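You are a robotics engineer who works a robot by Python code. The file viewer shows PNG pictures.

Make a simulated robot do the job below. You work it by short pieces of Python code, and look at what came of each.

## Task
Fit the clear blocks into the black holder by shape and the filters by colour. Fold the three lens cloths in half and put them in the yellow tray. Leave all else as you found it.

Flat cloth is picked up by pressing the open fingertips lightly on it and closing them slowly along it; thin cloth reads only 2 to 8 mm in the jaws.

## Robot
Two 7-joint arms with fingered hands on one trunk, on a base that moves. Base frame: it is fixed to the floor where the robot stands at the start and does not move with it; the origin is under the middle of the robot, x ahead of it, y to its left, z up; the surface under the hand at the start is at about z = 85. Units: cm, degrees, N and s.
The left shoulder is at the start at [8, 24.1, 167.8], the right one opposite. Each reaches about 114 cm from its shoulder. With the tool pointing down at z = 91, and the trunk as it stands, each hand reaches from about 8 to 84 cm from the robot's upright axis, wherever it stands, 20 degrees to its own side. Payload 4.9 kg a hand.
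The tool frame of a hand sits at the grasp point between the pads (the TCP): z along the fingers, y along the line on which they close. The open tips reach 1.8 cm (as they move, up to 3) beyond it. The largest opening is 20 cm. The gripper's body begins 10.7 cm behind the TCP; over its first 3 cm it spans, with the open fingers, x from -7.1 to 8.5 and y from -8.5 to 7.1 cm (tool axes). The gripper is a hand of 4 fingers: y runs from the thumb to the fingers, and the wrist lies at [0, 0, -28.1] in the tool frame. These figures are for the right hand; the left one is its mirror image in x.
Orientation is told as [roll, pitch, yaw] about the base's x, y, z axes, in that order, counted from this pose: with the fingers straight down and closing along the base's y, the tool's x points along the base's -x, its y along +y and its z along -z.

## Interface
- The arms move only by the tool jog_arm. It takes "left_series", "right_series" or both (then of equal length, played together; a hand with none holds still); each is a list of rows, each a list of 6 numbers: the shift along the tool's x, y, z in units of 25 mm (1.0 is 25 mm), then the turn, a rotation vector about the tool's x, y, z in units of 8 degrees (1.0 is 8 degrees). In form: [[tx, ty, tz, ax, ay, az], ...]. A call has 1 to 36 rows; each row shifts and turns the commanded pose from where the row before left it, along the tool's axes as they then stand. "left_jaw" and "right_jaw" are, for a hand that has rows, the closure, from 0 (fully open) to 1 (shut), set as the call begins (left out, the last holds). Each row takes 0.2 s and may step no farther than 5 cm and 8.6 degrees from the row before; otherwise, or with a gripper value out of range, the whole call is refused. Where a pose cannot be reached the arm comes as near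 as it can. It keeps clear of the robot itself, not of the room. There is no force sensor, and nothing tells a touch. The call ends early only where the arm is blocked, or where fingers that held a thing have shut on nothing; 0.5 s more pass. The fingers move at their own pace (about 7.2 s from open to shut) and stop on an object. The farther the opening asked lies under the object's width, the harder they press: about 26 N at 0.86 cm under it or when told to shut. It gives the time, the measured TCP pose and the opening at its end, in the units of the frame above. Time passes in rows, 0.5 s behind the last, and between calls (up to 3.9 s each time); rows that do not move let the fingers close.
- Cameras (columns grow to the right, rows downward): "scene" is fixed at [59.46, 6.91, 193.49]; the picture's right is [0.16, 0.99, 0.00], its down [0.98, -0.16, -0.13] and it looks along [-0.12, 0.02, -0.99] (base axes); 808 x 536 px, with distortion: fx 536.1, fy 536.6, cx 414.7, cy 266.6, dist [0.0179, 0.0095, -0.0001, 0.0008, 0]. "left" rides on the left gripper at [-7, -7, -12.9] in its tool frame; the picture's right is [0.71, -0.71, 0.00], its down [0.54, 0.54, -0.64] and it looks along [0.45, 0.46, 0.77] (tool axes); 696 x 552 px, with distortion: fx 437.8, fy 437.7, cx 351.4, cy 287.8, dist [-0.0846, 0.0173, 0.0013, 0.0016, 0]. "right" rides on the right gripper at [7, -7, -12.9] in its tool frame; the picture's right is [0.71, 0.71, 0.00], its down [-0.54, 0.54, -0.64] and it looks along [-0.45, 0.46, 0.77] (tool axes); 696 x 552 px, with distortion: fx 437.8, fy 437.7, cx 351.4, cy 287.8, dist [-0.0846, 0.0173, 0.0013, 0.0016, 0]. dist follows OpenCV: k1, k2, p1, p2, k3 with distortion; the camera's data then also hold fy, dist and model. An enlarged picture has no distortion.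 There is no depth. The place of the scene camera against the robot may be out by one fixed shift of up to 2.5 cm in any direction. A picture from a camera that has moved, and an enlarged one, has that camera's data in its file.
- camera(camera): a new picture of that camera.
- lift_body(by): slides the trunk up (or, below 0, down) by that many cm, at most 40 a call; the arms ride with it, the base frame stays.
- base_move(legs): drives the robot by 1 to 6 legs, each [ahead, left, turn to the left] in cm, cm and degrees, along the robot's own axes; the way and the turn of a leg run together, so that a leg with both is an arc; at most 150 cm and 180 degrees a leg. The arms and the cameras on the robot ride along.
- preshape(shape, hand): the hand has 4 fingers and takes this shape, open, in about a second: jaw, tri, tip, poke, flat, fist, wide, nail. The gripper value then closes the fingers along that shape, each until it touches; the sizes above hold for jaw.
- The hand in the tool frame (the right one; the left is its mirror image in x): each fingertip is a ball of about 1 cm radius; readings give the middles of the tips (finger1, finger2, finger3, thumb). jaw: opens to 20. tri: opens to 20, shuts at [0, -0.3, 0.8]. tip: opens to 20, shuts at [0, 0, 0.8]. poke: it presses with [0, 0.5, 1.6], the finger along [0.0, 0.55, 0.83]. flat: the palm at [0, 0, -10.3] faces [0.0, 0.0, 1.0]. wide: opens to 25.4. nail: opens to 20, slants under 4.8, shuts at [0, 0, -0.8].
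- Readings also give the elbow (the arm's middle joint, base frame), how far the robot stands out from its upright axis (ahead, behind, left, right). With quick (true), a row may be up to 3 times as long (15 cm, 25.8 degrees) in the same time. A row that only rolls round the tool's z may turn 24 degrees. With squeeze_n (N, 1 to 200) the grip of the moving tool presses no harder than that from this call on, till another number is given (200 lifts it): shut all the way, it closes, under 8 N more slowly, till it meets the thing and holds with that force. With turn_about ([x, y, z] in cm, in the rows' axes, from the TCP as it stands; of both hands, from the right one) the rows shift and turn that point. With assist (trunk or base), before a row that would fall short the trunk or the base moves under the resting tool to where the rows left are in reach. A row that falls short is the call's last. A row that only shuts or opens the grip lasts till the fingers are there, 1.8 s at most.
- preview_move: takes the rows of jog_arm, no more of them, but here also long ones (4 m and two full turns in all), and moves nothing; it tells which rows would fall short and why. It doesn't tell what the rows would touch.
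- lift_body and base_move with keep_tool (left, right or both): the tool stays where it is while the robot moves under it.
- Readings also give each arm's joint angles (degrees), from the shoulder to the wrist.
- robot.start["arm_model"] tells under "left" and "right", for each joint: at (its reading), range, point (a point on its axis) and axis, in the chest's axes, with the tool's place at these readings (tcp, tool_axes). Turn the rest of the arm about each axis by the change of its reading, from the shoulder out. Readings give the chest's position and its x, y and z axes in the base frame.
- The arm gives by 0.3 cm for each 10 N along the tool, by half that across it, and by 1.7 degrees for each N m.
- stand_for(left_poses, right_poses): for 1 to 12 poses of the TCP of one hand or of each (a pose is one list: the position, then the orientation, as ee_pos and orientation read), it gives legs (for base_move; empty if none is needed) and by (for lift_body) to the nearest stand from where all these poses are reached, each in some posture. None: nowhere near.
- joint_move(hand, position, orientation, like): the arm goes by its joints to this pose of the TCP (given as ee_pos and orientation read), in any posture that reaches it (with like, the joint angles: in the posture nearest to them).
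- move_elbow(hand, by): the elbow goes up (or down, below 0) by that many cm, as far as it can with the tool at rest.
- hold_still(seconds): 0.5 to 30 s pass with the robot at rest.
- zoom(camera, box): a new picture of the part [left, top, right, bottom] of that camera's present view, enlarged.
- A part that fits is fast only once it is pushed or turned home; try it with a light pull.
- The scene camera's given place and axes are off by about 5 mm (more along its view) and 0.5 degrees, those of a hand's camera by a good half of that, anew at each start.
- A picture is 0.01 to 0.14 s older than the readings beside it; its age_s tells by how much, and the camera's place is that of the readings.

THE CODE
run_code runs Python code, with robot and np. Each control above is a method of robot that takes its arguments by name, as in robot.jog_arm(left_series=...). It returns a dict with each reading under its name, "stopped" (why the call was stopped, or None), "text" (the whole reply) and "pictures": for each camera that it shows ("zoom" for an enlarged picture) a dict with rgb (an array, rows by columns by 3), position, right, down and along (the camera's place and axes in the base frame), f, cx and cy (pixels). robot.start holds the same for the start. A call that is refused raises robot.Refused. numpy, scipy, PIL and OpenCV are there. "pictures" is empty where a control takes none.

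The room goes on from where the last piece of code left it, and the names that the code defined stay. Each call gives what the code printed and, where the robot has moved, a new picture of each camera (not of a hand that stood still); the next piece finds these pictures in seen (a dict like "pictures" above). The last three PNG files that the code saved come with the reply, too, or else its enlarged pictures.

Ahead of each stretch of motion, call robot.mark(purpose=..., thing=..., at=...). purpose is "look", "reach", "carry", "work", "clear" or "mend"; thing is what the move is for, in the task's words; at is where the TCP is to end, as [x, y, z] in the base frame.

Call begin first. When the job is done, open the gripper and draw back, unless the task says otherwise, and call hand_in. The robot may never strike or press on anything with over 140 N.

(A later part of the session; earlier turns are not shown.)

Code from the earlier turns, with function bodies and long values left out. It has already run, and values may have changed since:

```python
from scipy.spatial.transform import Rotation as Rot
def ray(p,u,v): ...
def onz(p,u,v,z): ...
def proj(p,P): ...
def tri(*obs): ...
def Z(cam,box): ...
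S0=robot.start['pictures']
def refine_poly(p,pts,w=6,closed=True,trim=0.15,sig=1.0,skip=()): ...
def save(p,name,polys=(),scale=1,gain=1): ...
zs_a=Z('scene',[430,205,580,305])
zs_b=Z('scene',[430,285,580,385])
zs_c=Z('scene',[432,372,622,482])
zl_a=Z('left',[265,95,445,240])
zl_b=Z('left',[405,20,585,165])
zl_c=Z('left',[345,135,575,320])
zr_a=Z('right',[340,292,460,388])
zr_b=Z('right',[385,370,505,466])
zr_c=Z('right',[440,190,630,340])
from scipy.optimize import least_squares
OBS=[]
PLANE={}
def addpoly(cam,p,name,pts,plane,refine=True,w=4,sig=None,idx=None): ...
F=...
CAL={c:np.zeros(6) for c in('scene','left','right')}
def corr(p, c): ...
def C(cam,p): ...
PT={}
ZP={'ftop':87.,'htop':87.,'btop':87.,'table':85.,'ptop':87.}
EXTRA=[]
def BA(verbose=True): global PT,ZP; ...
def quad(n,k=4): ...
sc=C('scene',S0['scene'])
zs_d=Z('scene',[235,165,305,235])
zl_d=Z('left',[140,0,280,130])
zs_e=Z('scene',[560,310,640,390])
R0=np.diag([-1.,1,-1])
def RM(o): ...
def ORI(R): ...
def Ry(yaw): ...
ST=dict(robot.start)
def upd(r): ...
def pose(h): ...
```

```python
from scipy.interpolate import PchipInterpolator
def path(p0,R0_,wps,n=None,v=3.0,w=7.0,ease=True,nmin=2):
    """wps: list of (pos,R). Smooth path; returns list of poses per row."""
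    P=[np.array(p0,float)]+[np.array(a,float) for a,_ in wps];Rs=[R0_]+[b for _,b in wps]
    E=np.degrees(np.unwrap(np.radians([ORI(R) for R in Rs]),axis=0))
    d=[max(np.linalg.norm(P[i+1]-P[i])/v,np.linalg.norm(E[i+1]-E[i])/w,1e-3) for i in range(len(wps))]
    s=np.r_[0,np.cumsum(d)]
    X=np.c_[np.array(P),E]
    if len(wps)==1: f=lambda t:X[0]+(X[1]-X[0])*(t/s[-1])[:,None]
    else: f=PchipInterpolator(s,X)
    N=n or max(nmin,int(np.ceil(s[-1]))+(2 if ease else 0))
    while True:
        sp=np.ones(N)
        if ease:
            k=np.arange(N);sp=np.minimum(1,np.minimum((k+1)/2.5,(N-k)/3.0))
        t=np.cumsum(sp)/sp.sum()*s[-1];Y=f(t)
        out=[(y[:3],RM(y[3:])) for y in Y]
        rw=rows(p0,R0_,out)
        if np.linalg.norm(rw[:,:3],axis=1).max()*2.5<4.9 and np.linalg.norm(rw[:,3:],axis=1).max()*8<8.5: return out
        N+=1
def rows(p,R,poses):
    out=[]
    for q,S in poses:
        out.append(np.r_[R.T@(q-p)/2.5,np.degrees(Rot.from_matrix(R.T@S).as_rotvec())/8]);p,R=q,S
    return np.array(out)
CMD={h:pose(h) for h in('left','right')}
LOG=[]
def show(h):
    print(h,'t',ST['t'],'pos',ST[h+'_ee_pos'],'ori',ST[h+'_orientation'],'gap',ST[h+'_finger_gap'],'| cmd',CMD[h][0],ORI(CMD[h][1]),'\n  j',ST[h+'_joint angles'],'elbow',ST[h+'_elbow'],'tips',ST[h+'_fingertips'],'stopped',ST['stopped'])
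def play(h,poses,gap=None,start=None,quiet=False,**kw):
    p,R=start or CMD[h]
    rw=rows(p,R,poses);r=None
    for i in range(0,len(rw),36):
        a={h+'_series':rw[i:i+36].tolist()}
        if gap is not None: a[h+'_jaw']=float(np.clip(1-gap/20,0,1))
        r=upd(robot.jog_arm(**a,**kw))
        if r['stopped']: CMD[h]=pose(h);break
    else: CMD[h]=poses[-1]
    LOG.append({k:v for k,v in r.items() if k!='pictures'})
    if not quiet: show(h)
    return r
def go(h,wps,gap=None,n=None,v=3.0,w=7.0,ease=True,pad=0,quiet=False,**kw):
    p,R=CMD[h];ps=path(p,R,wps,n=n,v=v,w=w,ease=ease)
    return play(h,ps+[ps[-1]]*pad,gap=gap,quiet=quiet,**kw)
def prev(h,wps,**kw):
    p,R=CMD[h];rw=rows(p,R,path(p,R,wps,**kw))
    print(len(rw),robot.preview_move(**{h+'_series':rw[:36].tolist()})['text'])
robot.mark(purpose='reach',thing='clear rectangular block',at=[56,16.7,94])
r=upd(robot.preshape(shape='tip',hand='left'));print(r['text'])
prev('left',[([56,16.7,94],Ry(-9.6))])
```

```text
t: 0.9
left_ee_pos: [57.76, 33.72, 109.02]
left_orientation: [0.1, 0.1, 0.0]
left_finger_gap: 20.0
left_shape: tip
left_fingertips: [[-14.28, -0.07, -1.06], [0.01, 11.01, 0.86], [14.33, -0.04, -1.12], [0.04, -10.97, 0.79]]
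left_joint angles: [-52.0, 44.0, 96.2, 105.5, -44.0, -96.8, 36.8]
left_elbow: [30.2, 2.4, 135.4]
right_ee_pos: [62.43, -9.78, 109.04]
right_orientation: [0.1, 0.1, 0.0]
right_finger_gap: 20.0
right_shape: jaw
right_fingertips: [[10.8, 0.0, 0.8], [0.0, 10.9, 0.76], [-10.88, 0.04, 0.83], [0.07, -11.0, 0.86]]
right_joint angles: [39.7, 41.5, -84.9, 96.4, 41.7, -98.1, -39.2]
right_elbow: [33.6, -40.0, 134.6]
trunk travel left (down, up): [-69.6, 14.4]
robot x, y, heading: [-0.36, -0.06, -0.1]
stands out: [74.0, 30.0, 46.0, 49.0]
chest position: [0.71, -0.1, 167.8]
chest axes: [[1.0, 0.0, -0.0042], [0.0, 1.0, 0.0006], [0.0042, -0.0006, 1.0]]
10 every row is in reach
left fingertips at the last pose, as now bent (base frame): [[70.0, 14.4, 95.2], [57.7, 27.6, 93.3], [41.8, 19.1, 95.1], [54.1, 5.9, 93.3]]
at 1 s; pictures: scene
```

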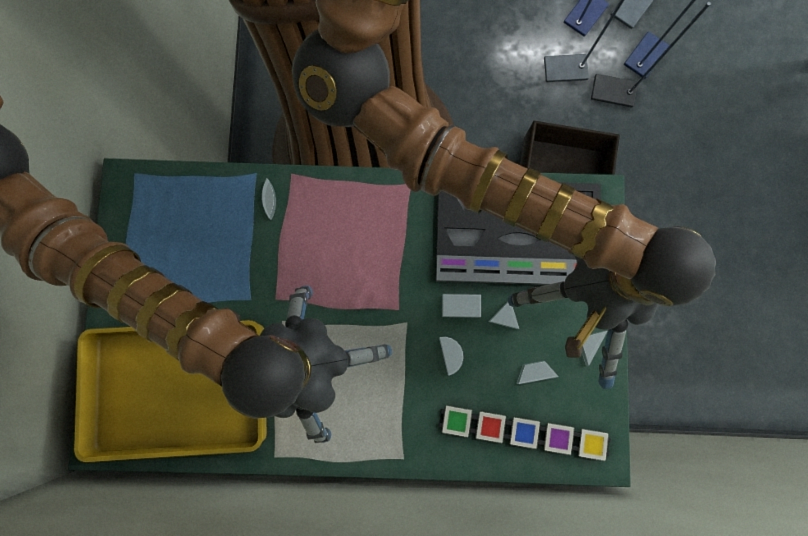

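```python
r=go('left',[([56,16.7,93],Ry(-9.6))],gap=9.5,n=18,squeeze_n=10)
print(r['pictures'].keys())
```

```text
left t 5.6 pos [55.96, 16.84, 93.02] ori [-0.1, -0.1, -9.5] gap 9.46 | cmd [56.  16.7 93. ] [ 0.   0.  -9.6] 
  j [-72.3, 40.8, 108.5, 89.8, -39.0, -77.7, 48.6] elbow [20.3, -1.6, 133.1] tips [[-14.58, 0.1, -1.35], [0.02, 5.69, 0.75], [14.6, 0.0, -1.29], [0.0, -5.79, 0.77]] stopped None
dict_keys([])
at 6 s; pictures: scene, left
```

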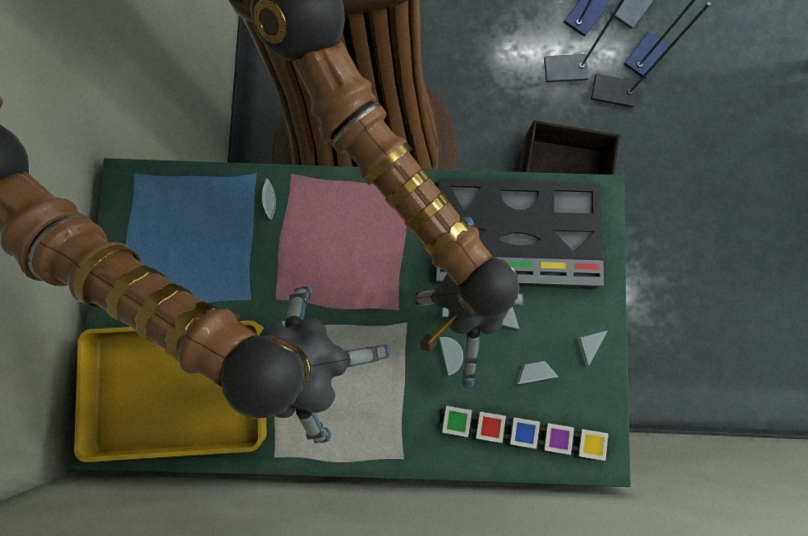

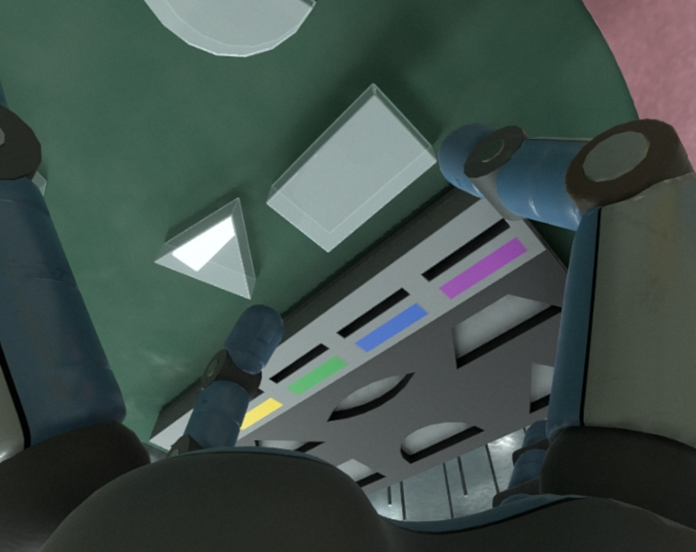

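```python
zs_f=Z('scene',[432,172,567,262]);zs_g=Z('scene',[490,175,625,292])
V1=seen['left']
z1a=Z('left',[240,70,460,260]);z1b=Z('left',[320,200,560,390])
save(zs_f,'a.png',gain=1.8);save(zs_g,'b.png',gain=1.8);save(z1a,'c.png',gain=1.2)
```

```text
at 6 s; pictures: a.png, b.png, c.png
```

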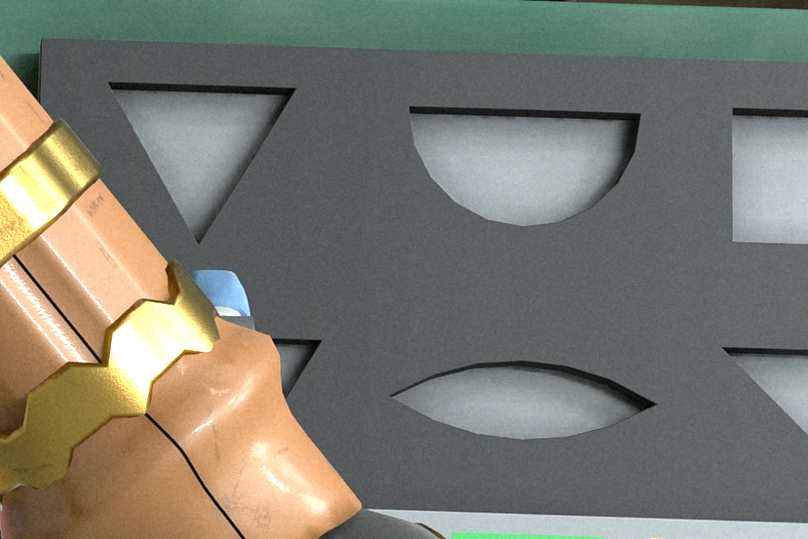

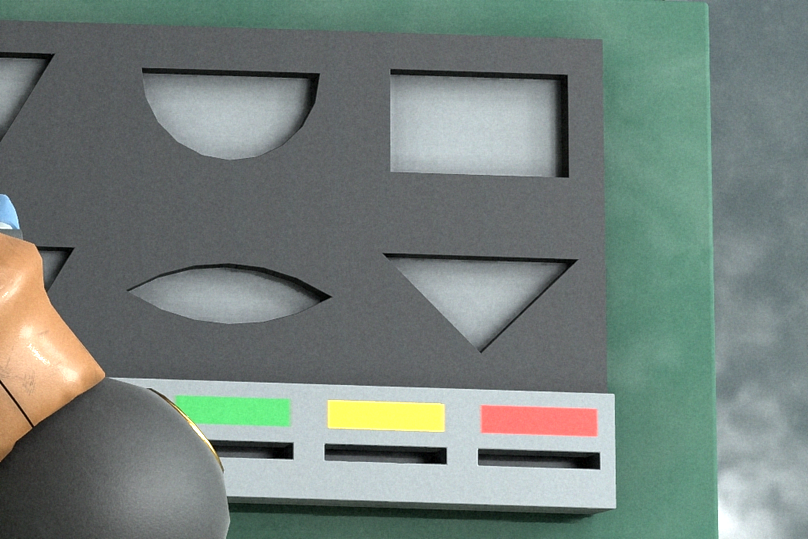

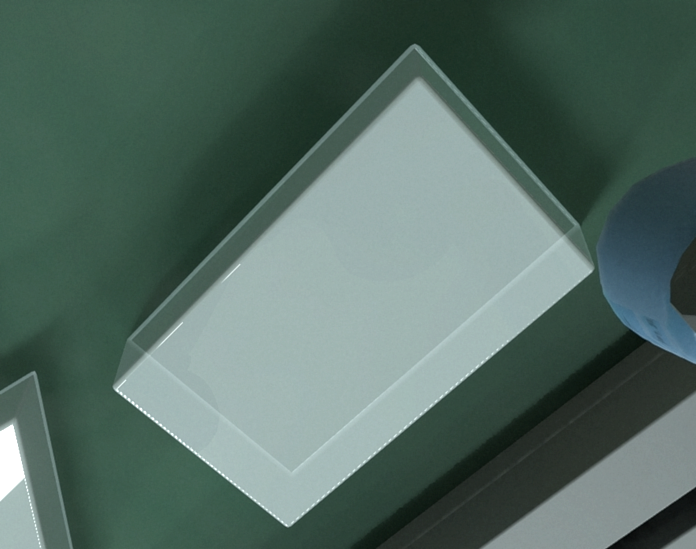

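```python
def auto(cam,p,name,k=4,w=7,sig=0.8,w2=3):
    q=proj(C(cam,p),np.array([PT[f'{name}{i}'] for i in range(k)]))
    q=refine_poly(p,q,w=w)
    return addpoly(cam,p,name,q,PLANE[name+'0'],w=w2,sig=sig)
addpoly('scene',zs_f,'Peq',[(108,82),(297,88),(199,244)],'ptop',False)
addpoly('scene',zs_f,'Psemi',[(409,106),(641,113)],'ptop',False)
addpoly('scene',zs_f,'Plens',[(389,395),(657,404)],'ptop',False)
addpoly('scene',zs_g,'Prect',[(390,69),(568,75),(569,178),(391,172)],'ptop',False)
addpoly('scene',zs_g,'Prt',[(383,253),(578,259),(481,353)],'ptop',False)
addpoly('scene',zs_g,'Lr',[(481,405),(597,409),(597,437),(481,433)],'htop')
addpoly('scene',zs_g,'Sr',[(478,449),(600,453),(600,470),(478,466)],'htop',w=3)
addpoly('left',z1a,'Brect',[(594,268),(289,528),(113,387),(420,76)],'btop',False,sig=2)
addpoly('left',z1a,'brect',[(579,223),(292,472),(129,338),(415,43)],'table',False,sig=2)
qs=[auto('left',z1b,n,w=10) for n in('Lp','Lb')]
z1c=Z('left',[265,325,385,420]);qs2=[auto('left',z1c,'Lg',w=14)]
save(z1b,'a.png',qs+[proj(C('left',z1b),np.array([PT[f'{n}{i}'] for i in range(4)])) for n in('Sp','Sb','Ptrap')],gain=1.5)
save(z1c,'b.png',qs2,gain=1.5)
BA()
for n,k in [('Brect',4),('Prect',4),('Peq',3),('Sp',4),('Fg',4)]: quad(n,k)
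```

```text
rms 1.397597783015398 worst [('left', 'Lg3', [-11.8, 7.6]), ('left', 'Lg2', [-9.9, 3.0]), ('left', 'Lb2', [7.7, -6.0]), ('left', 'Lb1', [6.7, -6.3]), ('left', 'Lg1', [-0.1, -6.2])]
scene [0.77 0.37 0.03] [-0.43  2.38 -0.68] sd [0.29 0.22 0.15] [0.42 0.54 0.27]
left [-0.59 -1.    0.02] [-0.05  0.06 -0.37] sd [0.14 0.19 0.07] [0.16 0.15 0.21]
right [-0.2   0.1   0.16] [ 0.07 -0.01  0.58] sd [0.1  0.14 0.14] [0.15 0.15 0.22]
{'ftop': (np.float64(86.11), np.float64(0.24)), 'htop': (np.float64(87.08), np.float64(0.22)), 'btop': (np.float64(86.23), np.float64(0.23)), 'table': (np.float64(84.34), np.float64(0.23)), 'ptop': (np.float64(86.06), np.float64(0.25))}
Brect [56.27 17.26 86.23] [7.67 4.38 7.69 4.38] [ 80.17  -9.82 -99.81 169.97]
Prect [38.74 43.78 86.06] [8.   4.76 8.01 4.77] [  79.17  -11.28 -100.77  168.6 ]
Peq [33.83 21.92 86.06] [6.55 6.52 6.5 ] [  79.15  -41.23 -160.83]
Sp [49.04 16.67 87.08] [5.33 0.74 5.32 0.74] [  79.2   -11.14 -100.83  169.21]
Fg [78.28 12.48 86.11] [5.06 5.06 5.08 5.05] [  71.73  -18.29 -108.3   161.46]
at 6 s; pictures: a.png, b.png
```

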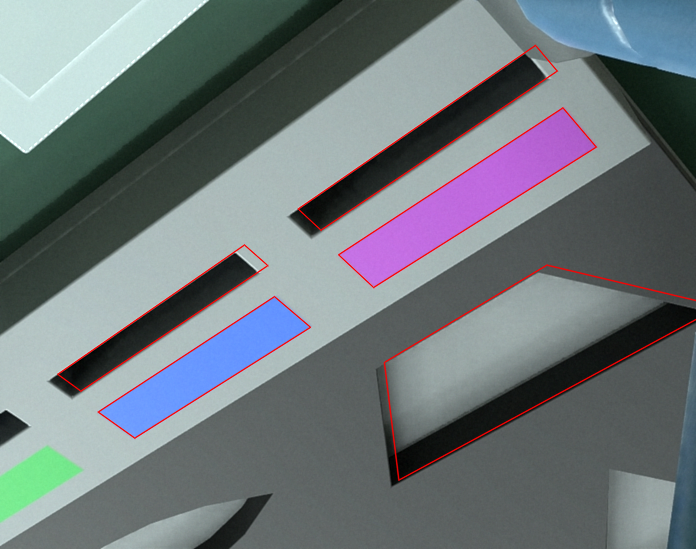

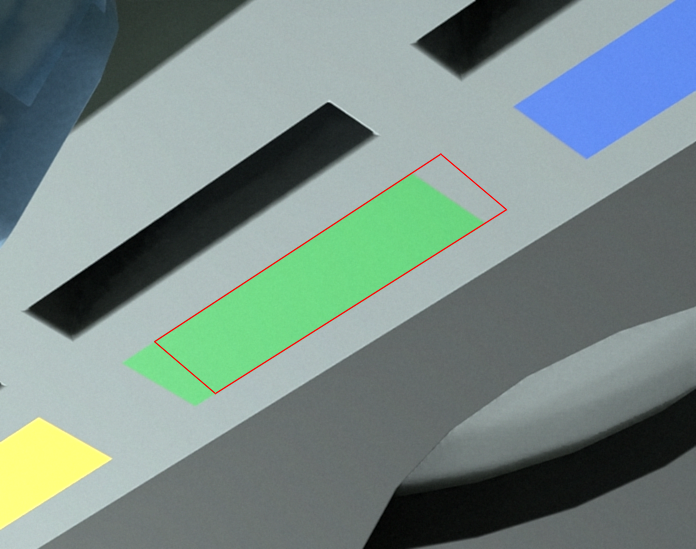

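```python
OBS[:]=OBS[:-4]
addpoly('left',z1c,'Lg',[(485,222),(196,406),(122,362),(413,173)],'htop',sig=1.2)
addpoly('left',z1b,'Ptrap',[(391,487),(376,369)],'ptop',False,idx=[1,2],sig=2)
addpoly('left',z1b,'Plens',[(273,493)],'ptop',False,sig=2)
for _ in range(2): r=BA()
for n,k in [('Brect',4),('Prect',4),('Peq',3),('Sp',4),('Fg',4)]: quad(n,k)
for o,e in list(zip(OBS,r))[-26:]: print(o[2],e,end='; ')
```

```text
rms 0.4510957241258365 worst [('left', 'brt2', [0.2, 3.1]), ('left', 'Brt2', [-0.2, -2.8]), ('scene', 'Brect3', [-0.3, -2.1]), ('scene', 'Beq2', [1.5, -1.1]), ('right', 'brect2', [-1.4, 1.4])]
scene [ 0.15  0.08 -0.18] [-0.46  1.31  0.37] sd [0.23 0.2  0.11] [0.38 0.43 0.24]
left [ 0.04 -0.08 -0.03] [ 0.14  0.1  -0.33] sd [0.1  0.12 0.06] [0.16 0.15 0.19]
right [-0.15  0.08 -0.09] [-0.   -0.08  0.32] sd [0.1  0.13 0.12] [0.15 0.15 0.19]
{'ftop': (np.float64(86.53), np.float64(0.21)), 'htop': (np.float64(87.45), np.float64(0.19)), 'btop': (np.float64(86.68), np.float64(0.2)), 'table': (np.float64(84.79), np.float64(0.2)), 'ptop': (np.float64(86.51), np.float64(0.2))}
rms 0.4510869096677977 worst [('left', 'brt2', [0.2, 3.1]), ('left', 'Brt2', [-0.2, -2.8]), ('scene', 'Brect3', [-0.3, -2.1]), ('scene', 'Beq2', [1.5, -1.1]), ('right', 'brect2', [-1.4, 1.4])]
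scene [ 0.15  0.08 -0.18] [-0.46  1.31  0.37] sd [0.23 0.2  0.11] [0.38 0.43 0.24]
left [ 0.04 -0.08 -0.03] [ 0.14  0.1  -0.33] sd [0.1  0.12 0.06] [0.16 0.15 0.19]
right [-0.15  0.08 -0.09] [-0.   -0.08  0.32] sd [0.1  0.13 0.12] [0.15 0.15 0.19]
{'ftop': (np.float64(86.53), np.float64(0.21)), 'htop': (np.float64(87.45), np.float64(0.19)), 'btop': (np.float64(86.68), np.float64(0.2)), 'table': (np.float64(84.79), np.float64(0.2)), 'ptop': (np.float64(86.51), np.float64(0.2))}
Brect [56.1  16.58 86.68] [7.49 4.3  7.49 4.3 ] [ 80.4   -9.43 -99.59 170.51]
Prect [38.86 42.51 86.51] [7.84 4.66 7.85 4.67] [  79.24  -10.74 -100.65  169.16]
Peq [34.1  21.06 86.51] [6.44 6.4  6.39] [  79.33  -41.01 -160.5 ]
Sp [49.04 15.98 87.45] [5.25 0.73 5.25 0.73] [  79.42  -10.83 -100.61  169.49]
Fg [77.95 11.99 86.53] [5.   5.01 5.02 5.01] [  71.94  -17.97 -108.06  161.77]
Sr1 [ 0.19 -0.04]; Sr2 [-0.08 -0.09]; Sr3 [-0.29 -0.12]; Brect0 [-0.08 -0.1 ]; Brect1 [-0.22 -1.05]; Brect2 [0.32 0.18]; Brect3 [-0.48  0.32]; brect0 [-0.44  0.48]; brect1 [0.13 0.45]; brect2 [0.08 0.59]; brect3 [-0.38 -0.1 ]; Lp0 [ 0.25 -0.24]; Lp1 [ 0.28 -0.05]; Lp2 [ 0.03 -0.09]; Lp3 [ 0.24 -0.11]; Lb0 [-0.18  0.21]; Lb1 [0.19 0.02]; Lb2 [ 0.43 -0.1 ]; Lb3 [0.21 0.06]; Lg0 [-0.42 -0.08]; Lg1 [-0.01 -0.17]; Lg2 [ 0.1  -0.05]; Lg3 [-0.22  0.16]; Ptrap1 [ 0.16 -0.  ]; Ptrap2 [0.14 0.18]; Plens0 [-0.21  0.41];
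at 6 s; pictures: none, as the robot has not moved
```

```python
def ballout(p,c,r=1.0,n=48):
    d=c-p['position'];L=np.linalg.norm(d);d/=L
    a=np.cross(d,[0,0,1.]);a/=np.linalg.norm(a);b=np.cross(d,a);t=np.linspace(0,2*np.pi,n,endpoint=False)
    cc=p['position']+d*(L-r*r/L);rr=r*np.sqrt(1-r*r/L/L)
    return proj(p,cc+rr*(np.cos(t)[:,None]*a+np.sin(t)[:,None]*b))
def tipsw(h):
    p,R=pose(h);return p+np.array(ST[h+'_fingertips'])@R.T
zt1=Z('left',[420,105,540,205]);zt2=Z('left',[195,290,315,390]);zt3=Z('scene',[400,270,535,400])
T=tipsw('left')
save(zt1,'a.png',[ballout(C('left',zt1),T[3])],gain=1.8)
save(zt2,'b.png',[ballout(C('left',zt2),T[1])],gain=2.2)
save(zt3,'c.png',[ballout(C('scene',zt3),t) for t in T],gain=1.5)
```

```text
at 6 s; pictures: a.png, b.png, c.png
```

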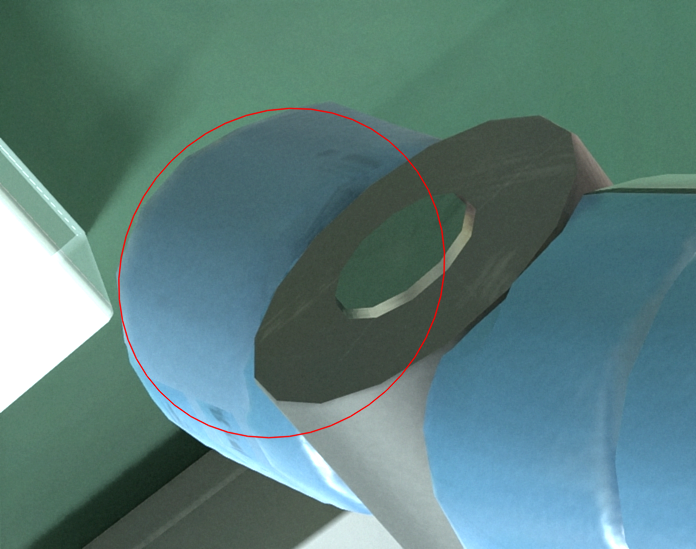

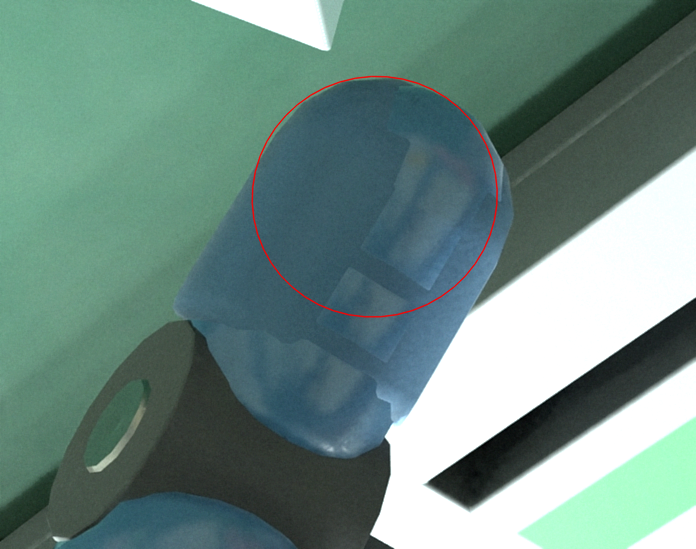

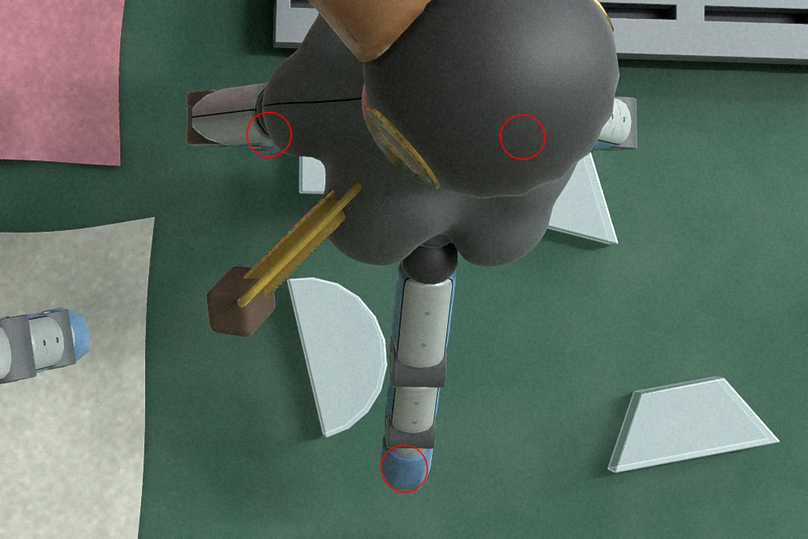

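```python
z1d=Z('left',[340,200,460,300]);z1e=Z('left',[440,280,560,380])
save(z1d,'a.png',gain=2.2);save(z1e,'b.png',gain=2.2)
```

```text
at 6 s; pictures: a.png, b.png
```

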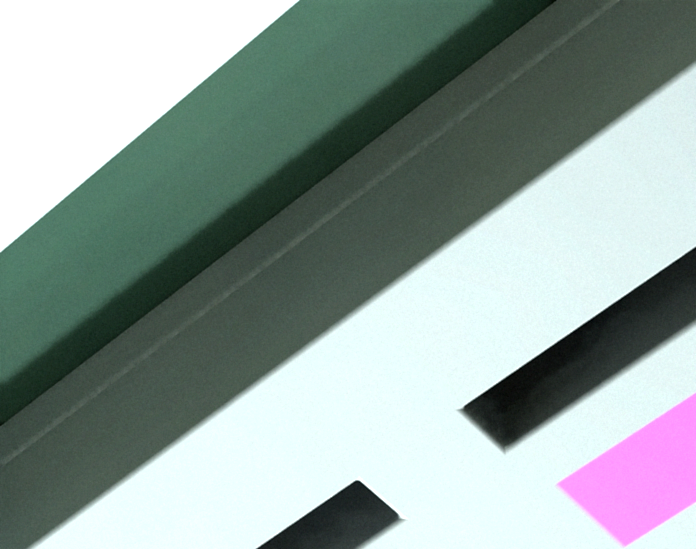

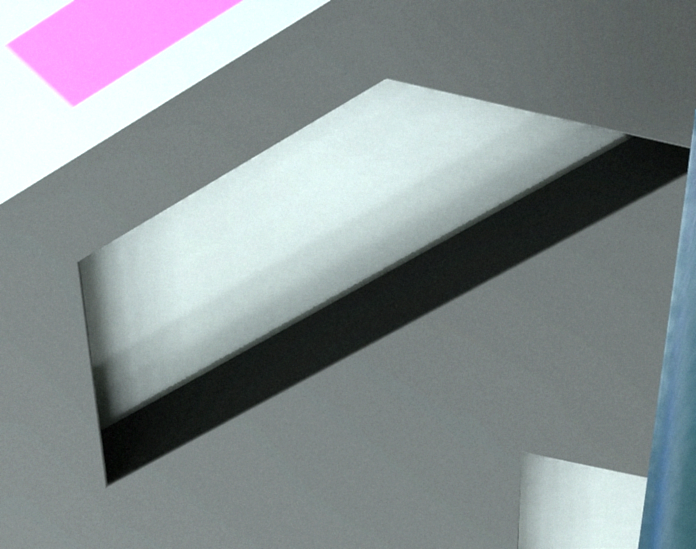

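```python
ha=np.radians(79.3);U=np.array([np.cos(ha),np.sin(ha),0]);V=np.array([np.sin(ha),-np.cos(ha),0]);EZ=np.array([0,0,1.])
def onplane(p,u,v,P,n):
    o,d=ray(p,u,v);return o+d*((P-o)@n)/(d@n)
p=C('left',z1d);A=onz(p,348,314,ZP['htop']);print(A,A@V)
for uv in[(300,245),(280,211)]: print(onplane(p,*uv,A,V))
p=C('left',z1e);A=onz(p,400,329,ZP['ptop']);print(A,A@V, onplane(p,370,283,A,V))
p=C('right',zr_a);A=PT['Fg0'];fa=np.radians(71.8);FU=np.array([np.cos(fa),np.sin(fa),0]);FV=np.array([np.sin(fa),-np.cos(fa),0])
print(onplane(p,230,147,A,FU),onplane(p,230,129,A,FU))
for n in ['Sp0','Sp3','Sb0','Sb3','Sg0','Sg3','Sy0','Sy3','Sr0','Sr3','Ptrap0','Ptrap2','Prt2','Peq2']: print(n,round(PT[n]@U,2),round(PT[n]@V,2))
```

```text
[51.58 18.22 87.45] 47.30394592403136
[51.67 18.67 85.79]
[51.71 18.87 84.94]
[40.8  19.68 86.51] 36.44062111481124 [40.83 19.83 85.63]
[77.12  9.62 86.55] [77.09  9.63 86.05]
Sp0 22.18 44.86
Sp3 22.19 45.59
Sb0 28.77 44.86
Sb3 28.77 45.6
Sg0 35.37 44.86
Sg3 35.37 45.6
Sy0 41.96 44.85
Sy3 41.95 45.59
Sr0 48.55 44.86
Sr3 48.54 45.59
Ptrap0 22.81 36.46
Ptrap2 29.08 40.09
Prt2 48.98 40.57
Peq2 27.02 33.27
at 6 s; pictures: none, as the robot has not moved
```

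```python
def sync(h): CMD[h]=pose(h)
def grip(h,gap,n=1,quiet=False,**kw): return play(h,[CMD[h]]*n,gap=gap,quiet=quiet,**kw)
sync('left')
robot.mark(purpose='reach',thing='clear rectangular block',at=[56.1,16.58,87.15])
go('left',[([56.1,16.58,87.15],Ry(-9.55))],v=2)
grip('left',0,squeeze_n=10)
```

```text
left t 7.1 pos [56.05, 16.28, 88.09] ori [-2.4, -0.2, -9.9] gap 9.53 | cmd [56.1  16.58 87.15] [ 0.    0.   -9.55] 
  j [-68.3, 38.5, 107.8, 81.1, -36.4, -73.4, 49.2] elbow [21.6, 0.6, 132.1] tips [[-14.58, 0.1, -1.35], [0.02, 5.69, 0.75], [14.6, 0.0, -1.29], [-0.08, -5.57, 0.6]] stopped None
left t 10.2 pos [56.07, 16.34, 88.06] ori [-2.5, -0.2, -10.0] gap 6.49 | cmd [56.1  16.58 87.15] [ 0.    0.   -9.55] 
  j [-68.1, 38.5, 107.8, 81.1, -36.3, -73.5, 49.0] elbow [21.7, 0.7, 132.0] tips [[-13.41, 0.02, -0.41], [0.05, 2.39, 0.68], [13.45, -0.03, -0.34], [-0.08, -5.57, 0.6]] stopped None
at 10 s; pictures: scene, left
```

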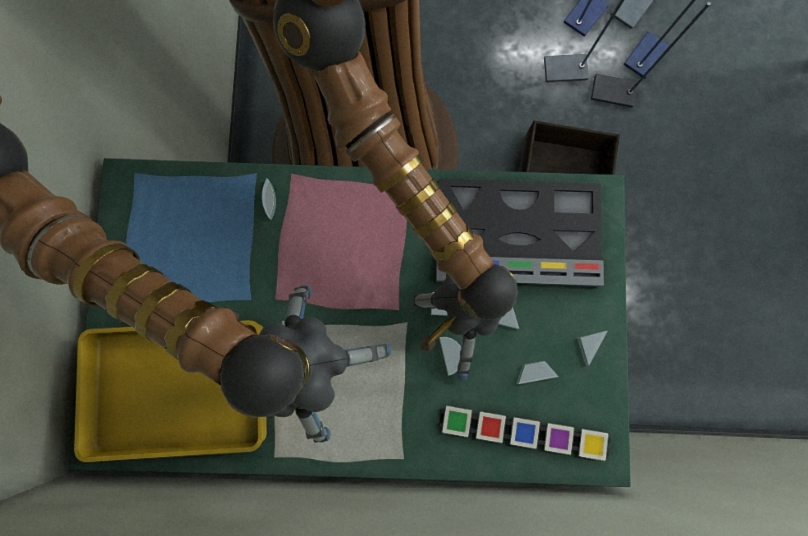

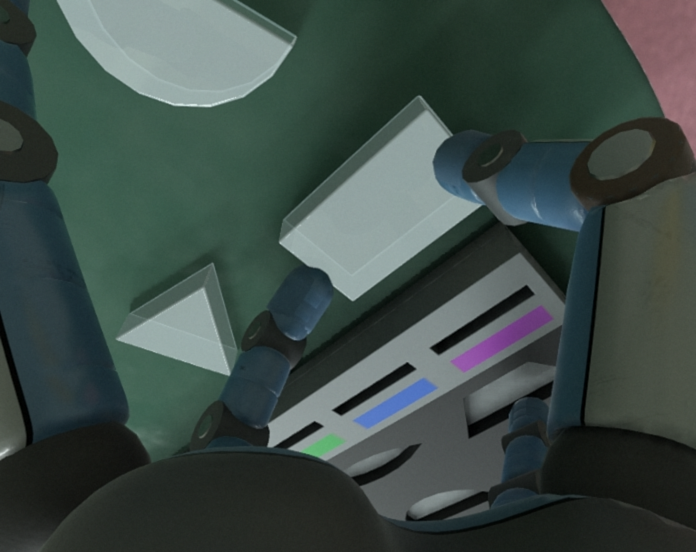

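```python
V2=seen['left'];z2a=Z('left',[255,70,555,320]);z2s=Z('scene',[400,250,535,400])
T=tipsw('left');print(T)
def poly(n,k=4): return np.array([PT[f'{n}{i}'] for i in range(k)])
p=C('left',z2a);save(z2a,'a.png',[proj(p,poly('Brect')),proj(p,poly('brect')),proj(p,poly('Sp')),ballout(p,T[1]),ballout(p,T[3])],gain=1.4)
p=C('scene',z2s);save(z2s,'b.png',[proj(p,poly('Brect'))]+[ballout(p,t) for t in T],gain=1.4)
print(LOG[-2]['text']);print(LOG[-1]['text'])
```

```text
[[69.28 14.05 88.52]
 [56.43 18.67 87.28]
 [42.82 18.66 88.35]
 [55.18 10.82 87.7 ]]
t: 7.1
left_ee_pos: [56.05, 16.28, 88.09]
left_orientation: [-2.4, -0.2, -9.9]
left_finger_gap: 9.53
left_shape: tip
left_fingertips: [[-14.58, 0.1, -1.35], [0.02, 5.69, 0.75], [14.6, 0.0, -1.29], [-0.08, -5.57, 0.6]]
left_joint angles: [-68.3, 38.5, 107.8, 81.1, -36.4, -73.4, 49.2]
left_elbow: [21.6, 0.6, 132.1]
right_ee_pos: [62.31, -9.83, 109.01]
right_orientation: [0.1, 0.1, 0.0]
right_finger_gap: 20.0
right_shape: jaw
right_fingertips: [[10.8, 0.0, 0.8], [0.0, 10.9, 0.76], [-10.88, 0.04, 0.83], [0.07, -11.0, 0.86]]
right_joint angles: [39.3, 41.5, -84.7, 95.8, 41.8, -97.9, -39.4]
right_elbow: [33.8, -39.9, 134.6]
left joints allow a turn about the tool's z of: [250.0, -150.0]
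trunk travel left (down, up): [-69.6, 14.4]
robot x, y, heading: [-0.37, -0.06, -0.1]
stands out: [74.0, 30.0, 35.0, 49.0]
chest position: [0.31, -0.23, 167.84]
chest axes: [[1.0, 0.0, -0.0019], [0.0, 1.0, 0.0014], [0.0019, -0.0014, 1.0]]
t: 10.2
left_ee_pos: [56.07, 16.34, 88.06]
left_orientation: [-2.5, -0.2, -10.0]
left_finger_gap: 6.49
left_shape: tip
left_fingertips: [[-13.41, 0.02, -0.41], [0.05, 2.39, 0.68], [13.45, -0.03, -0.34], [-0.08, -5.57, 0.6]]
left_joint angles: [-68.1, 38.5, 107.8, 81.1, -36.3, -73.5, 49.0]
left_elbow: [21.7, 0.7, 132.0]
right_ee_pos: [62.35, -9.85, 109.08]
right_orientation: [0.1, 0.1, 0.0]
right_finger_gap: 20.0
right_shape: jaw
right_fingertips: [[10.8, 0.0, 0.8], [0.0, 10.9, 0.76], [-10.88, 0.04, 0.83], [0.07, -11.0, 0.86]]
right_joint angles: [39.4, 41.6, -84.7, 96.0, 41.8, -97.9, -39.3]
right_elbow: [33.8, -39.9, 134.6]
left joints allow a turn about the tool's z of: [250.0, -150.0]
trunk travel left (down, up): [-69.6, 14.4]
robot x, y, heading: [-0.36, -0.06, -0.1]
stands out: [74.0, 30.0, 35.0, 49.0]
chest position: [0.33, -0.23, 167.81]
chest axes: [[1.0, 0.0, -0.0019], [0.0, 1.0, 0.0014], [0.0019, -0.0014, 1.0]]
at 10 s; pictures: a.png, b.png
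```

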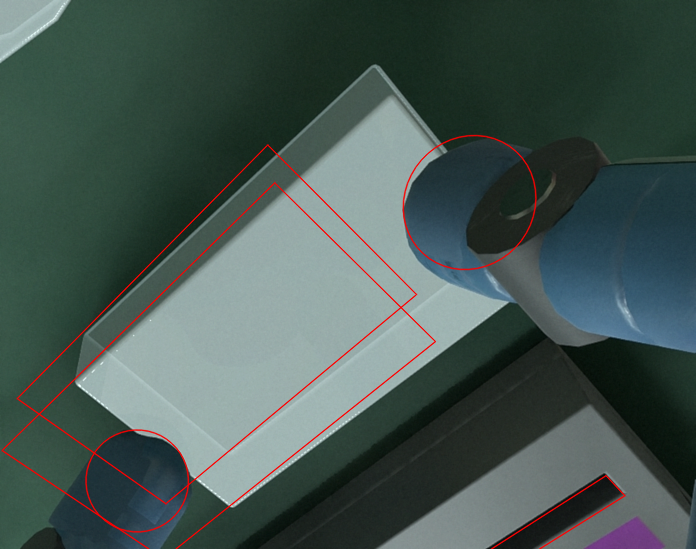

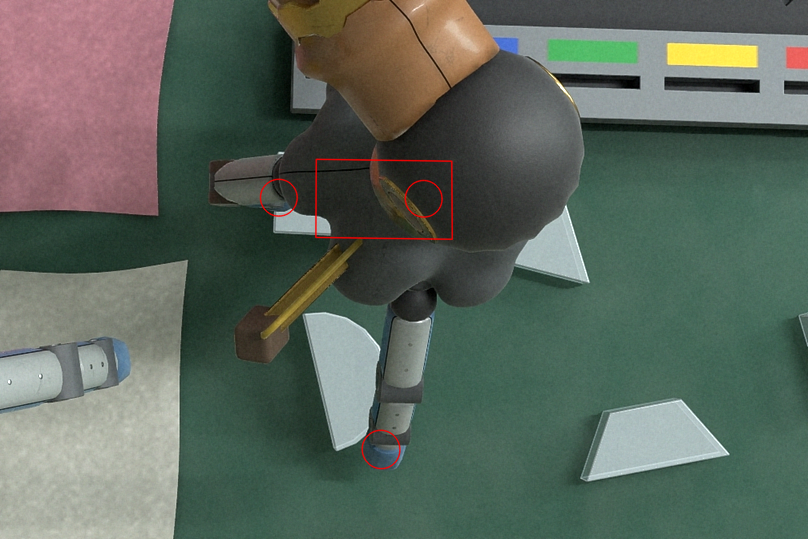

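```python
p=C('left',z2a)
c2,c1,c3=[onz(p,*uv,ZP['btop']+.02) for uv in[(76,382),(233,508),(391,96)]]
cen=(c1+c3)/2;e=c2-c3;yawb=np.degrees(np.arctan2(e[1],e[0]))-90;print(c1,c2,c3,cen,yawb,np.linalg.norm(e),np.linalg.norm(c1-c2))
robot.mark(purpose='mend',thing='clear rectangular block',at=[cen[0],cen[1],89.8])
go('left',[([56.1,16.58,89.3],Ry(-9.55)),([cen[0],cen[1],89.8],Ry(yawb))],gap=10,v=0.8)
```

```text
[54.16 18.59 86.7 ] [58.4 17.7 86.7] [56.91 10.4  86.7 ] [55.54 14.5  86.7 ] -11.535737430697608 7.445117041279249 4.331713923116963
left t 12.3 pos [55.52, 14.52, 89.8] ori [0.1, 0.0, -11.5] gap 10.34 | cmd [55.54 14.5  89.8 ] [  0.     0.   -11.54] 
  j [-73.3, 40.2, 109.3, 84.9, -39.3, -73.5, 50.1] elbow [19.7, -1.5, 132.8] tips [[-14.46, 0.07, -1.24], [-0.04, 5.98, 0.81], [14.5, -0.01, -1.19], [-0.06, -6.33, 0.8]] stopped None
at 12 s; pictures: scene, left
```

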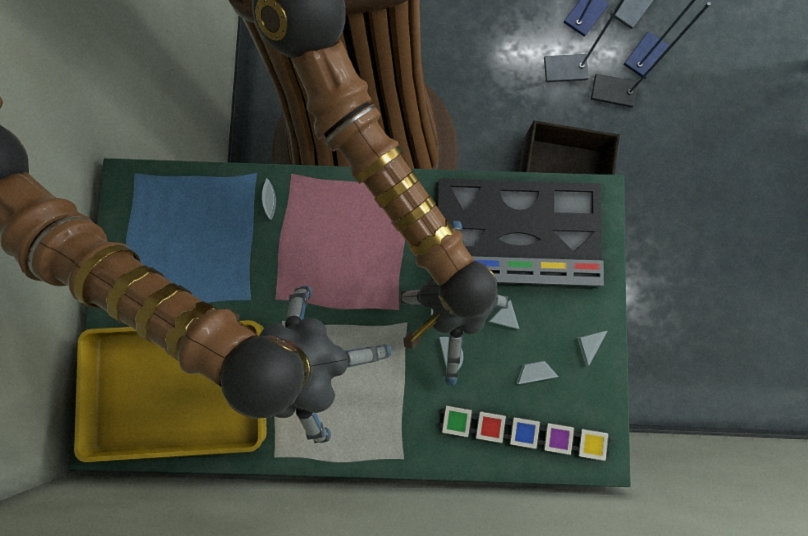

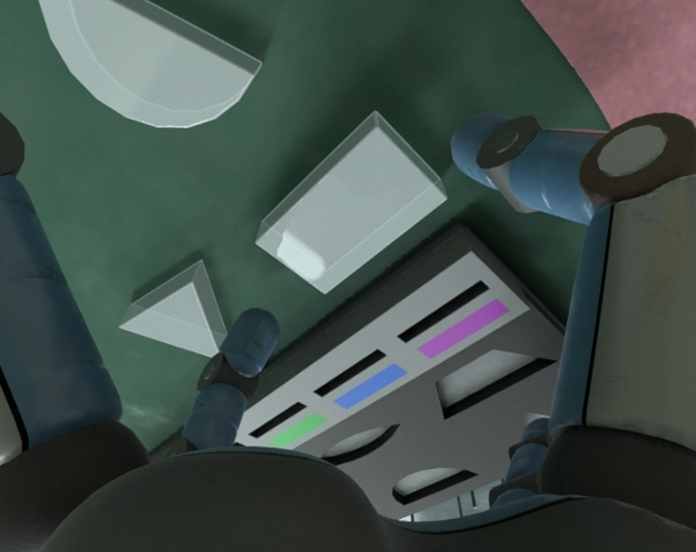

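```python
V3=seen['left'];z3a=Z('left',[240,90,470,310]);p=C('left',z3a)
rect=np.array([[-1,-1],[1,-1],[1,1],[-1,1]])*[2.15,3.75]
def placed(shape,x,y,yaw,z):
    c,s=np.cos(np.radians(yaw)),np.sin(np.radians(yaw));return np.c_[shape@np.array([[c,s],[-s,c]])+[x,y],np.full(len(shape),z)]
save(z3a,'a.png',[proj(p,placed(rect,cen[0],cen[1],yawb,86.7)),proj(p,placed(rect,cen[0],cen[1],yawb,84.8))],gain=1.3)
pv=C('left',V3);print([onz(pv,*uv,86.7) for uv in[(256,242),(326,294),(447,199),(379,122)]])
```

```text
[array([58.39, 17.7 , 86.7 ]), array([54.13, 18.6 , 86.7 ]), array([52.67, 11.29, 86.7 ]), array([56.94, 10.24, 86.7 ])]
at 12 s; pictures: a.png
```

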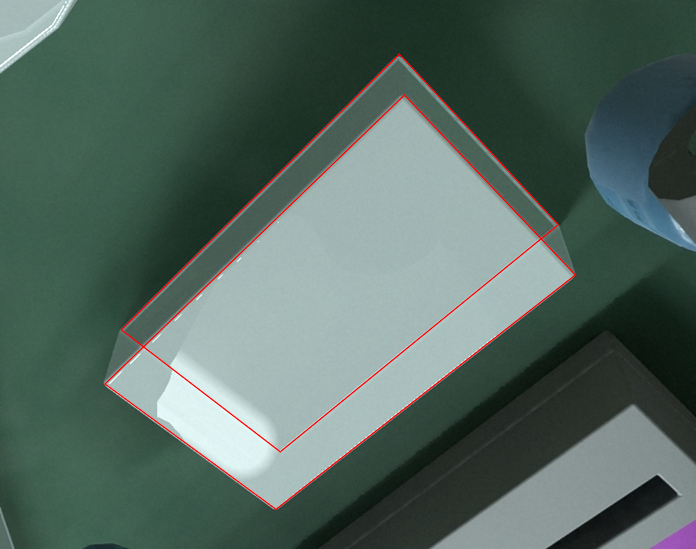

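```python
def arrived(h,tol=0.3):
    p,R=pose(h);return np.linalg.norm(p-CMD[h][0])<tol and np.degrees(Rot.from_matrix(R.T@CMD[h][1]).magnitude())<0.9
robot.mark(purpose='reach',thing='clear rectangular block',at=[cen[0],cen[1],87.1])
go('left',[([cen[0],cen[1],87.1],Ry(yawb))],v=0.8)
if arrived('left'): grip('left',0,squeeze_n=10)
```

```text
left t 13.9 pos [55.47, 14.46, 87.14] ori [0.0, 0.0, -11.4] gap 10.03 | cmd [55.54 14.5  87.1 ] [  0.     0.   -11.54] 
  j [-71.9, 38.9, 109.1, 80.5, -38.8, -70.5, 51.4] elbow [20.1, -0.4, 132.1] tips [[-14.46, 0.07, -1.24], [-0.04, 5.98, 0.81], [14.5, -0.01, -1.19], [-0.03, -5.95, 0.85]] stopped None
left t 15.8 pos [55.48, 14.47, 87.15] ori [0.0, 0.0, -11.5] gap 7.35 | cmd [55.54 14.5  87.1 ] [  0.     0.   -11.54] 
  j [-71.9, 38.9, 109.1, 80.5, -38.8, -70.5, 51.4] elbow [20.1, -0.4, 132.1] tips [[-13.71, -0.06, -0.63], [0.01, 4.69, 0.77], [13.03, -0.05, -0.15], [-0.01, -4.43, 0.84]] stopped None
at 16 s; pictures: scene, left
```

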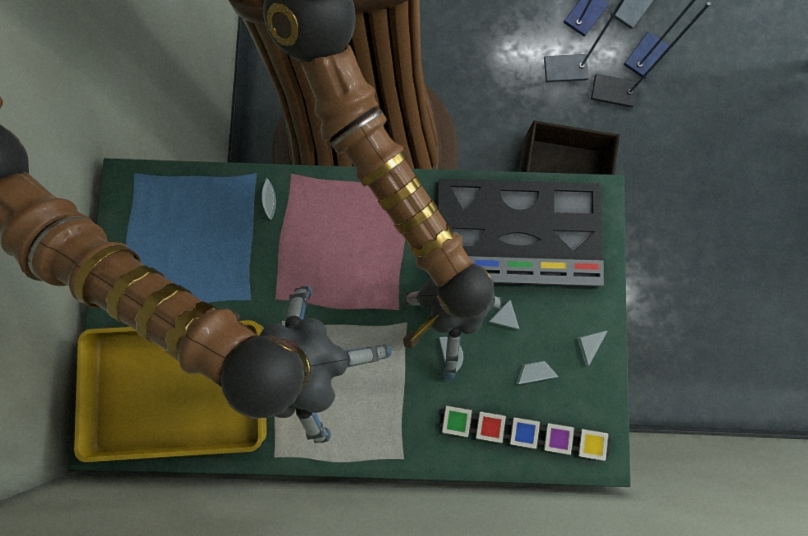

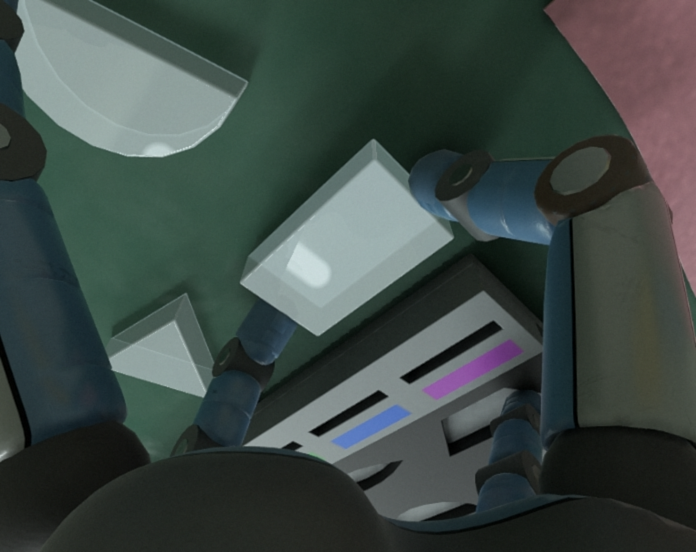

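```python
PR=poly('Prect').mean(0)
robot.mark(purpose='carry',thing='clear rectangular block',at=[PR[0],PR[1],89.6])
p0=CMD['left'][0]
go('left',[(p0+[0,0,3],Ry(yawb)),([52,20,92],Ry(-11)),([40,40.5,91.3],Ry(-10.7)),([PR[0],PR[1],89.6],Ry(-10.7))],gap=6.7,v=2.5)
```

```text
left t 20.2 pos [38.86, 42.5, 89.72] ori [0.1, 0.3, -11.0] gap 7.35 | cmd [38.86 42.51 89.6 ] [  0.    0.  -10.7] 
  j [-73.9, 25.4, 130.7, 100.7, -19.2, -83.7, 21.4] elbow [15.7, 8.9, 126.3] tips [[-11.6, -0.02, 0.62], [0.03, 4.5, 0.73], [11.54, 0.04, 0.6], [-0.01, -4.43, 0.84]] stopped None
at 20 s; pictures: scene, left
```

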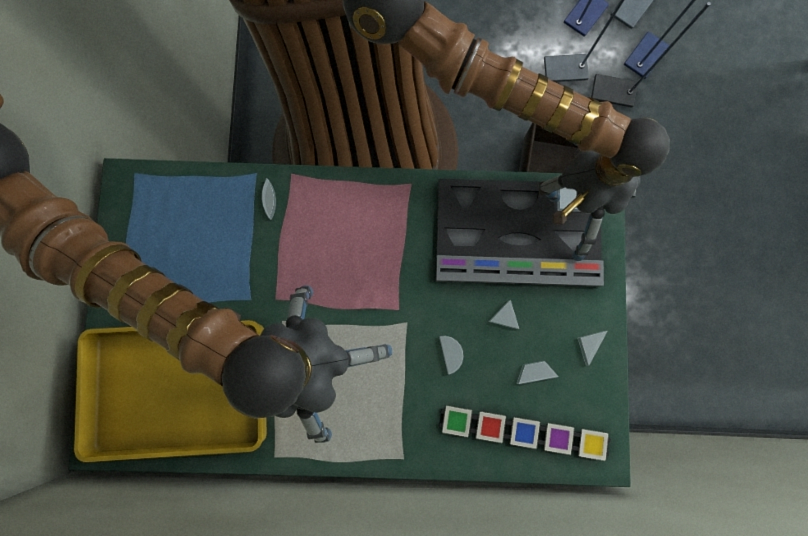

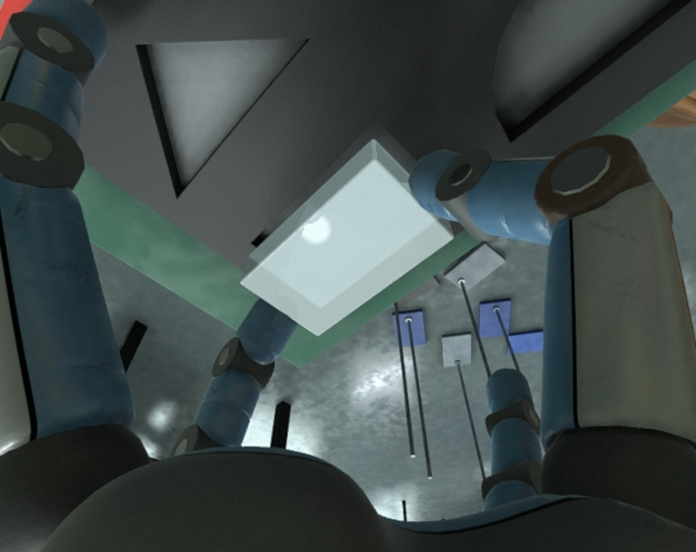

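```python
V4=seen['left'];z4a=Z('left',[220,110,500,350]);z4b=Z('left',[110,10,340,215]);p=C('left',z4a)
tp,tR=pose('left')
save(z4a,'a.png',[proj(p,poly('Prect'))],gain=1.3)
save(z4b,'b.png',[proj(C('left',z4b),poly('Prt',3))],gain=1.6)
print(LOG[-1]['text'])
```

```text
t: 20.2
left_ee_pos: [38.86, 42.5, 89.72]
left_orientation: [0.1, 0.3, -11.0]
left_finger_gap: 7.35
left_shape: tip
left_fingertips: [[-11.6, -0.02, 0.62], [0.03, 4.5, 0.73], [11.54, 0.04, 0.6], [-0.01, -4.43, 0.84]]
left_joint angles: [-73.9, 25.4, 130.7, 100.7, -19.2, -83.7, 21.4]
left_elbow: [15.7, 8.9, 126.3]
right_ee_pos: [62.42, -9.73, 109.04]
right_orientation: [0.1, 0.1, 0.0]
right_finger_gap: 20.0
right_shape: jaw
right_fingertips: [[10.8, 0.0, 0.8], [0.0, 10.9, 0.76], [-10.88, 0.04, 0.83], [0.07, -11.0, 0.86]]
right_joint angles: [39.5, 41.5, -84.8, 96.2, 41.8, -98.0, -39.3]
right_elbow: [33.7, -40.0, 134.6]
left joints allow a turn about the tool's z of: [210.0, -210.0]
trunk travel left (down, up): [-69.6, 14.4]
robot x, y, heading: [-0.36, -0.06, -0.1]
stands out: [74.0, 30.0, 52.0, 49.0]
chest position: [0.58, -0.03, 167.81]
chest axes: [[1.0, 0.0, -0.0034], [0.0, 1.0, 0.0001], [0.0034, -0.0001, 1.0]]
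at 20 s; pictures: a.png, b.png
```

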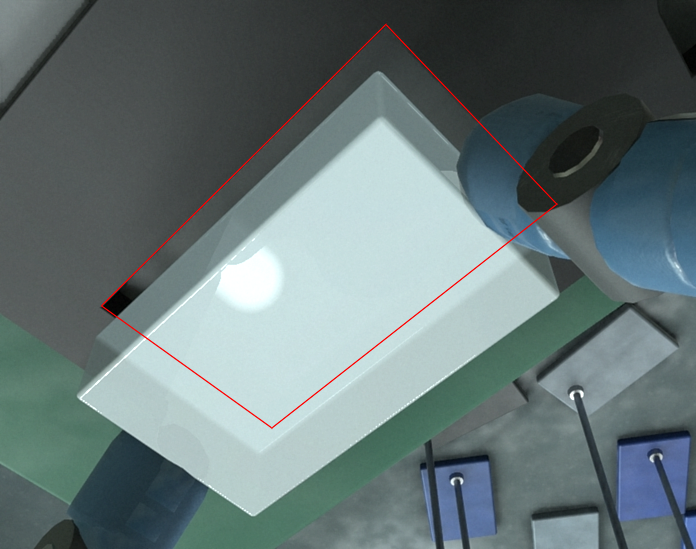

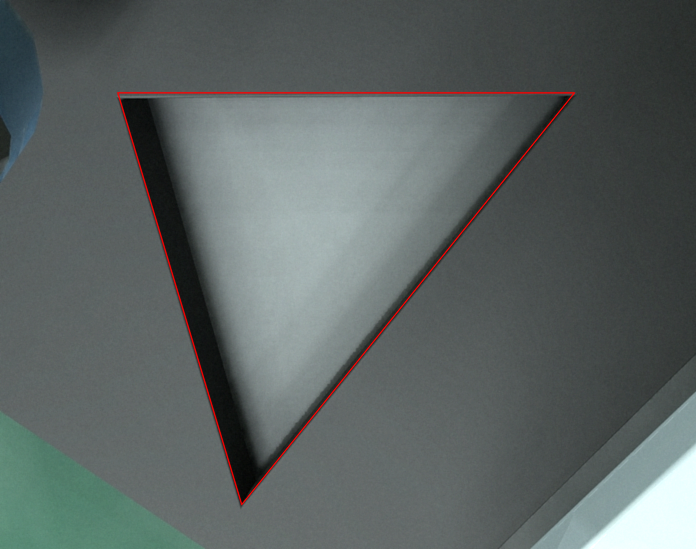

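```python
def fitpose(p,model,pix,x0,Rinit,tilt_sd=3.,z_sd=0.1):
    model=np.array(model,float);pix=np.array(pix,float)
    def f(x):
        R=Rot.from_rotvec(x[3:]).as_matrix()@Rinit
        return np.r_[((proj(p,model@R.T+x[:3])-pix)/1.5).ravel(),np.degrees(x[3:5])/tilt_sd,(x[2]-x0[2])/z_sd]
    s=least_squares(f,np.r_[x0,0,0,0.]);R=Rot.from_rotvec(s.x[3:]).as_matrix()@Rinit
    print('fit',s.x[:3],Rot.from_matrix(R).as_euler('xyz',degrees=True),'res px',np.abs(s.fun[:-3]).max()*1.5)
    return s.x[:3],R
def Rz(a): return Rot.from_euler('z',a,degrees=True).as_matrix()
BH=1.9
m=[[2.15,3.75,BH],[-2.15,3.75,BH],[-2.15,-3.75,BH],[2.15,-3.75,BH],[2.15,-3.75,0],[2.15,3.75,0],[-2.15,3.75,0]]
bp,bR=fitpose(C('left',z4a),m,[(77,398),(253,517),(560,295),(382,116),(379,69),(97,339),(259,453)],tp-[0,0,2.35],Rz(-11))
print(PR,tp)
grip('left',7.1,n=3,squeeze_n=4)
```

```text
fit [38.92 42.74 87.42] [  0.43   0.88 -11.14] res px 1.8553343620885698
[38.86 42.51 86.51] [38.86 42.5  89.72]
left t 21.3 pos [38.87, 42.51, 89.72] ori [0.1, 0.3, -11.0] gap 7.26 | cmd [38.86 42.51 89.6 ] [  0.    0.  -10.7] 
  j [-73.9, 25.4, 130.7, 100.7, -19.2, -83.7, 21.4] elbow [15.7, 8.9, 126.3] tips [[-12.16, -0.06, 0.35], [-0.02, 4.73, 0.77], [12.22, 0.05, 0.4], [0.01, -4.47, 0.82]] stopped None
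at 21 s; pictures: scene
```

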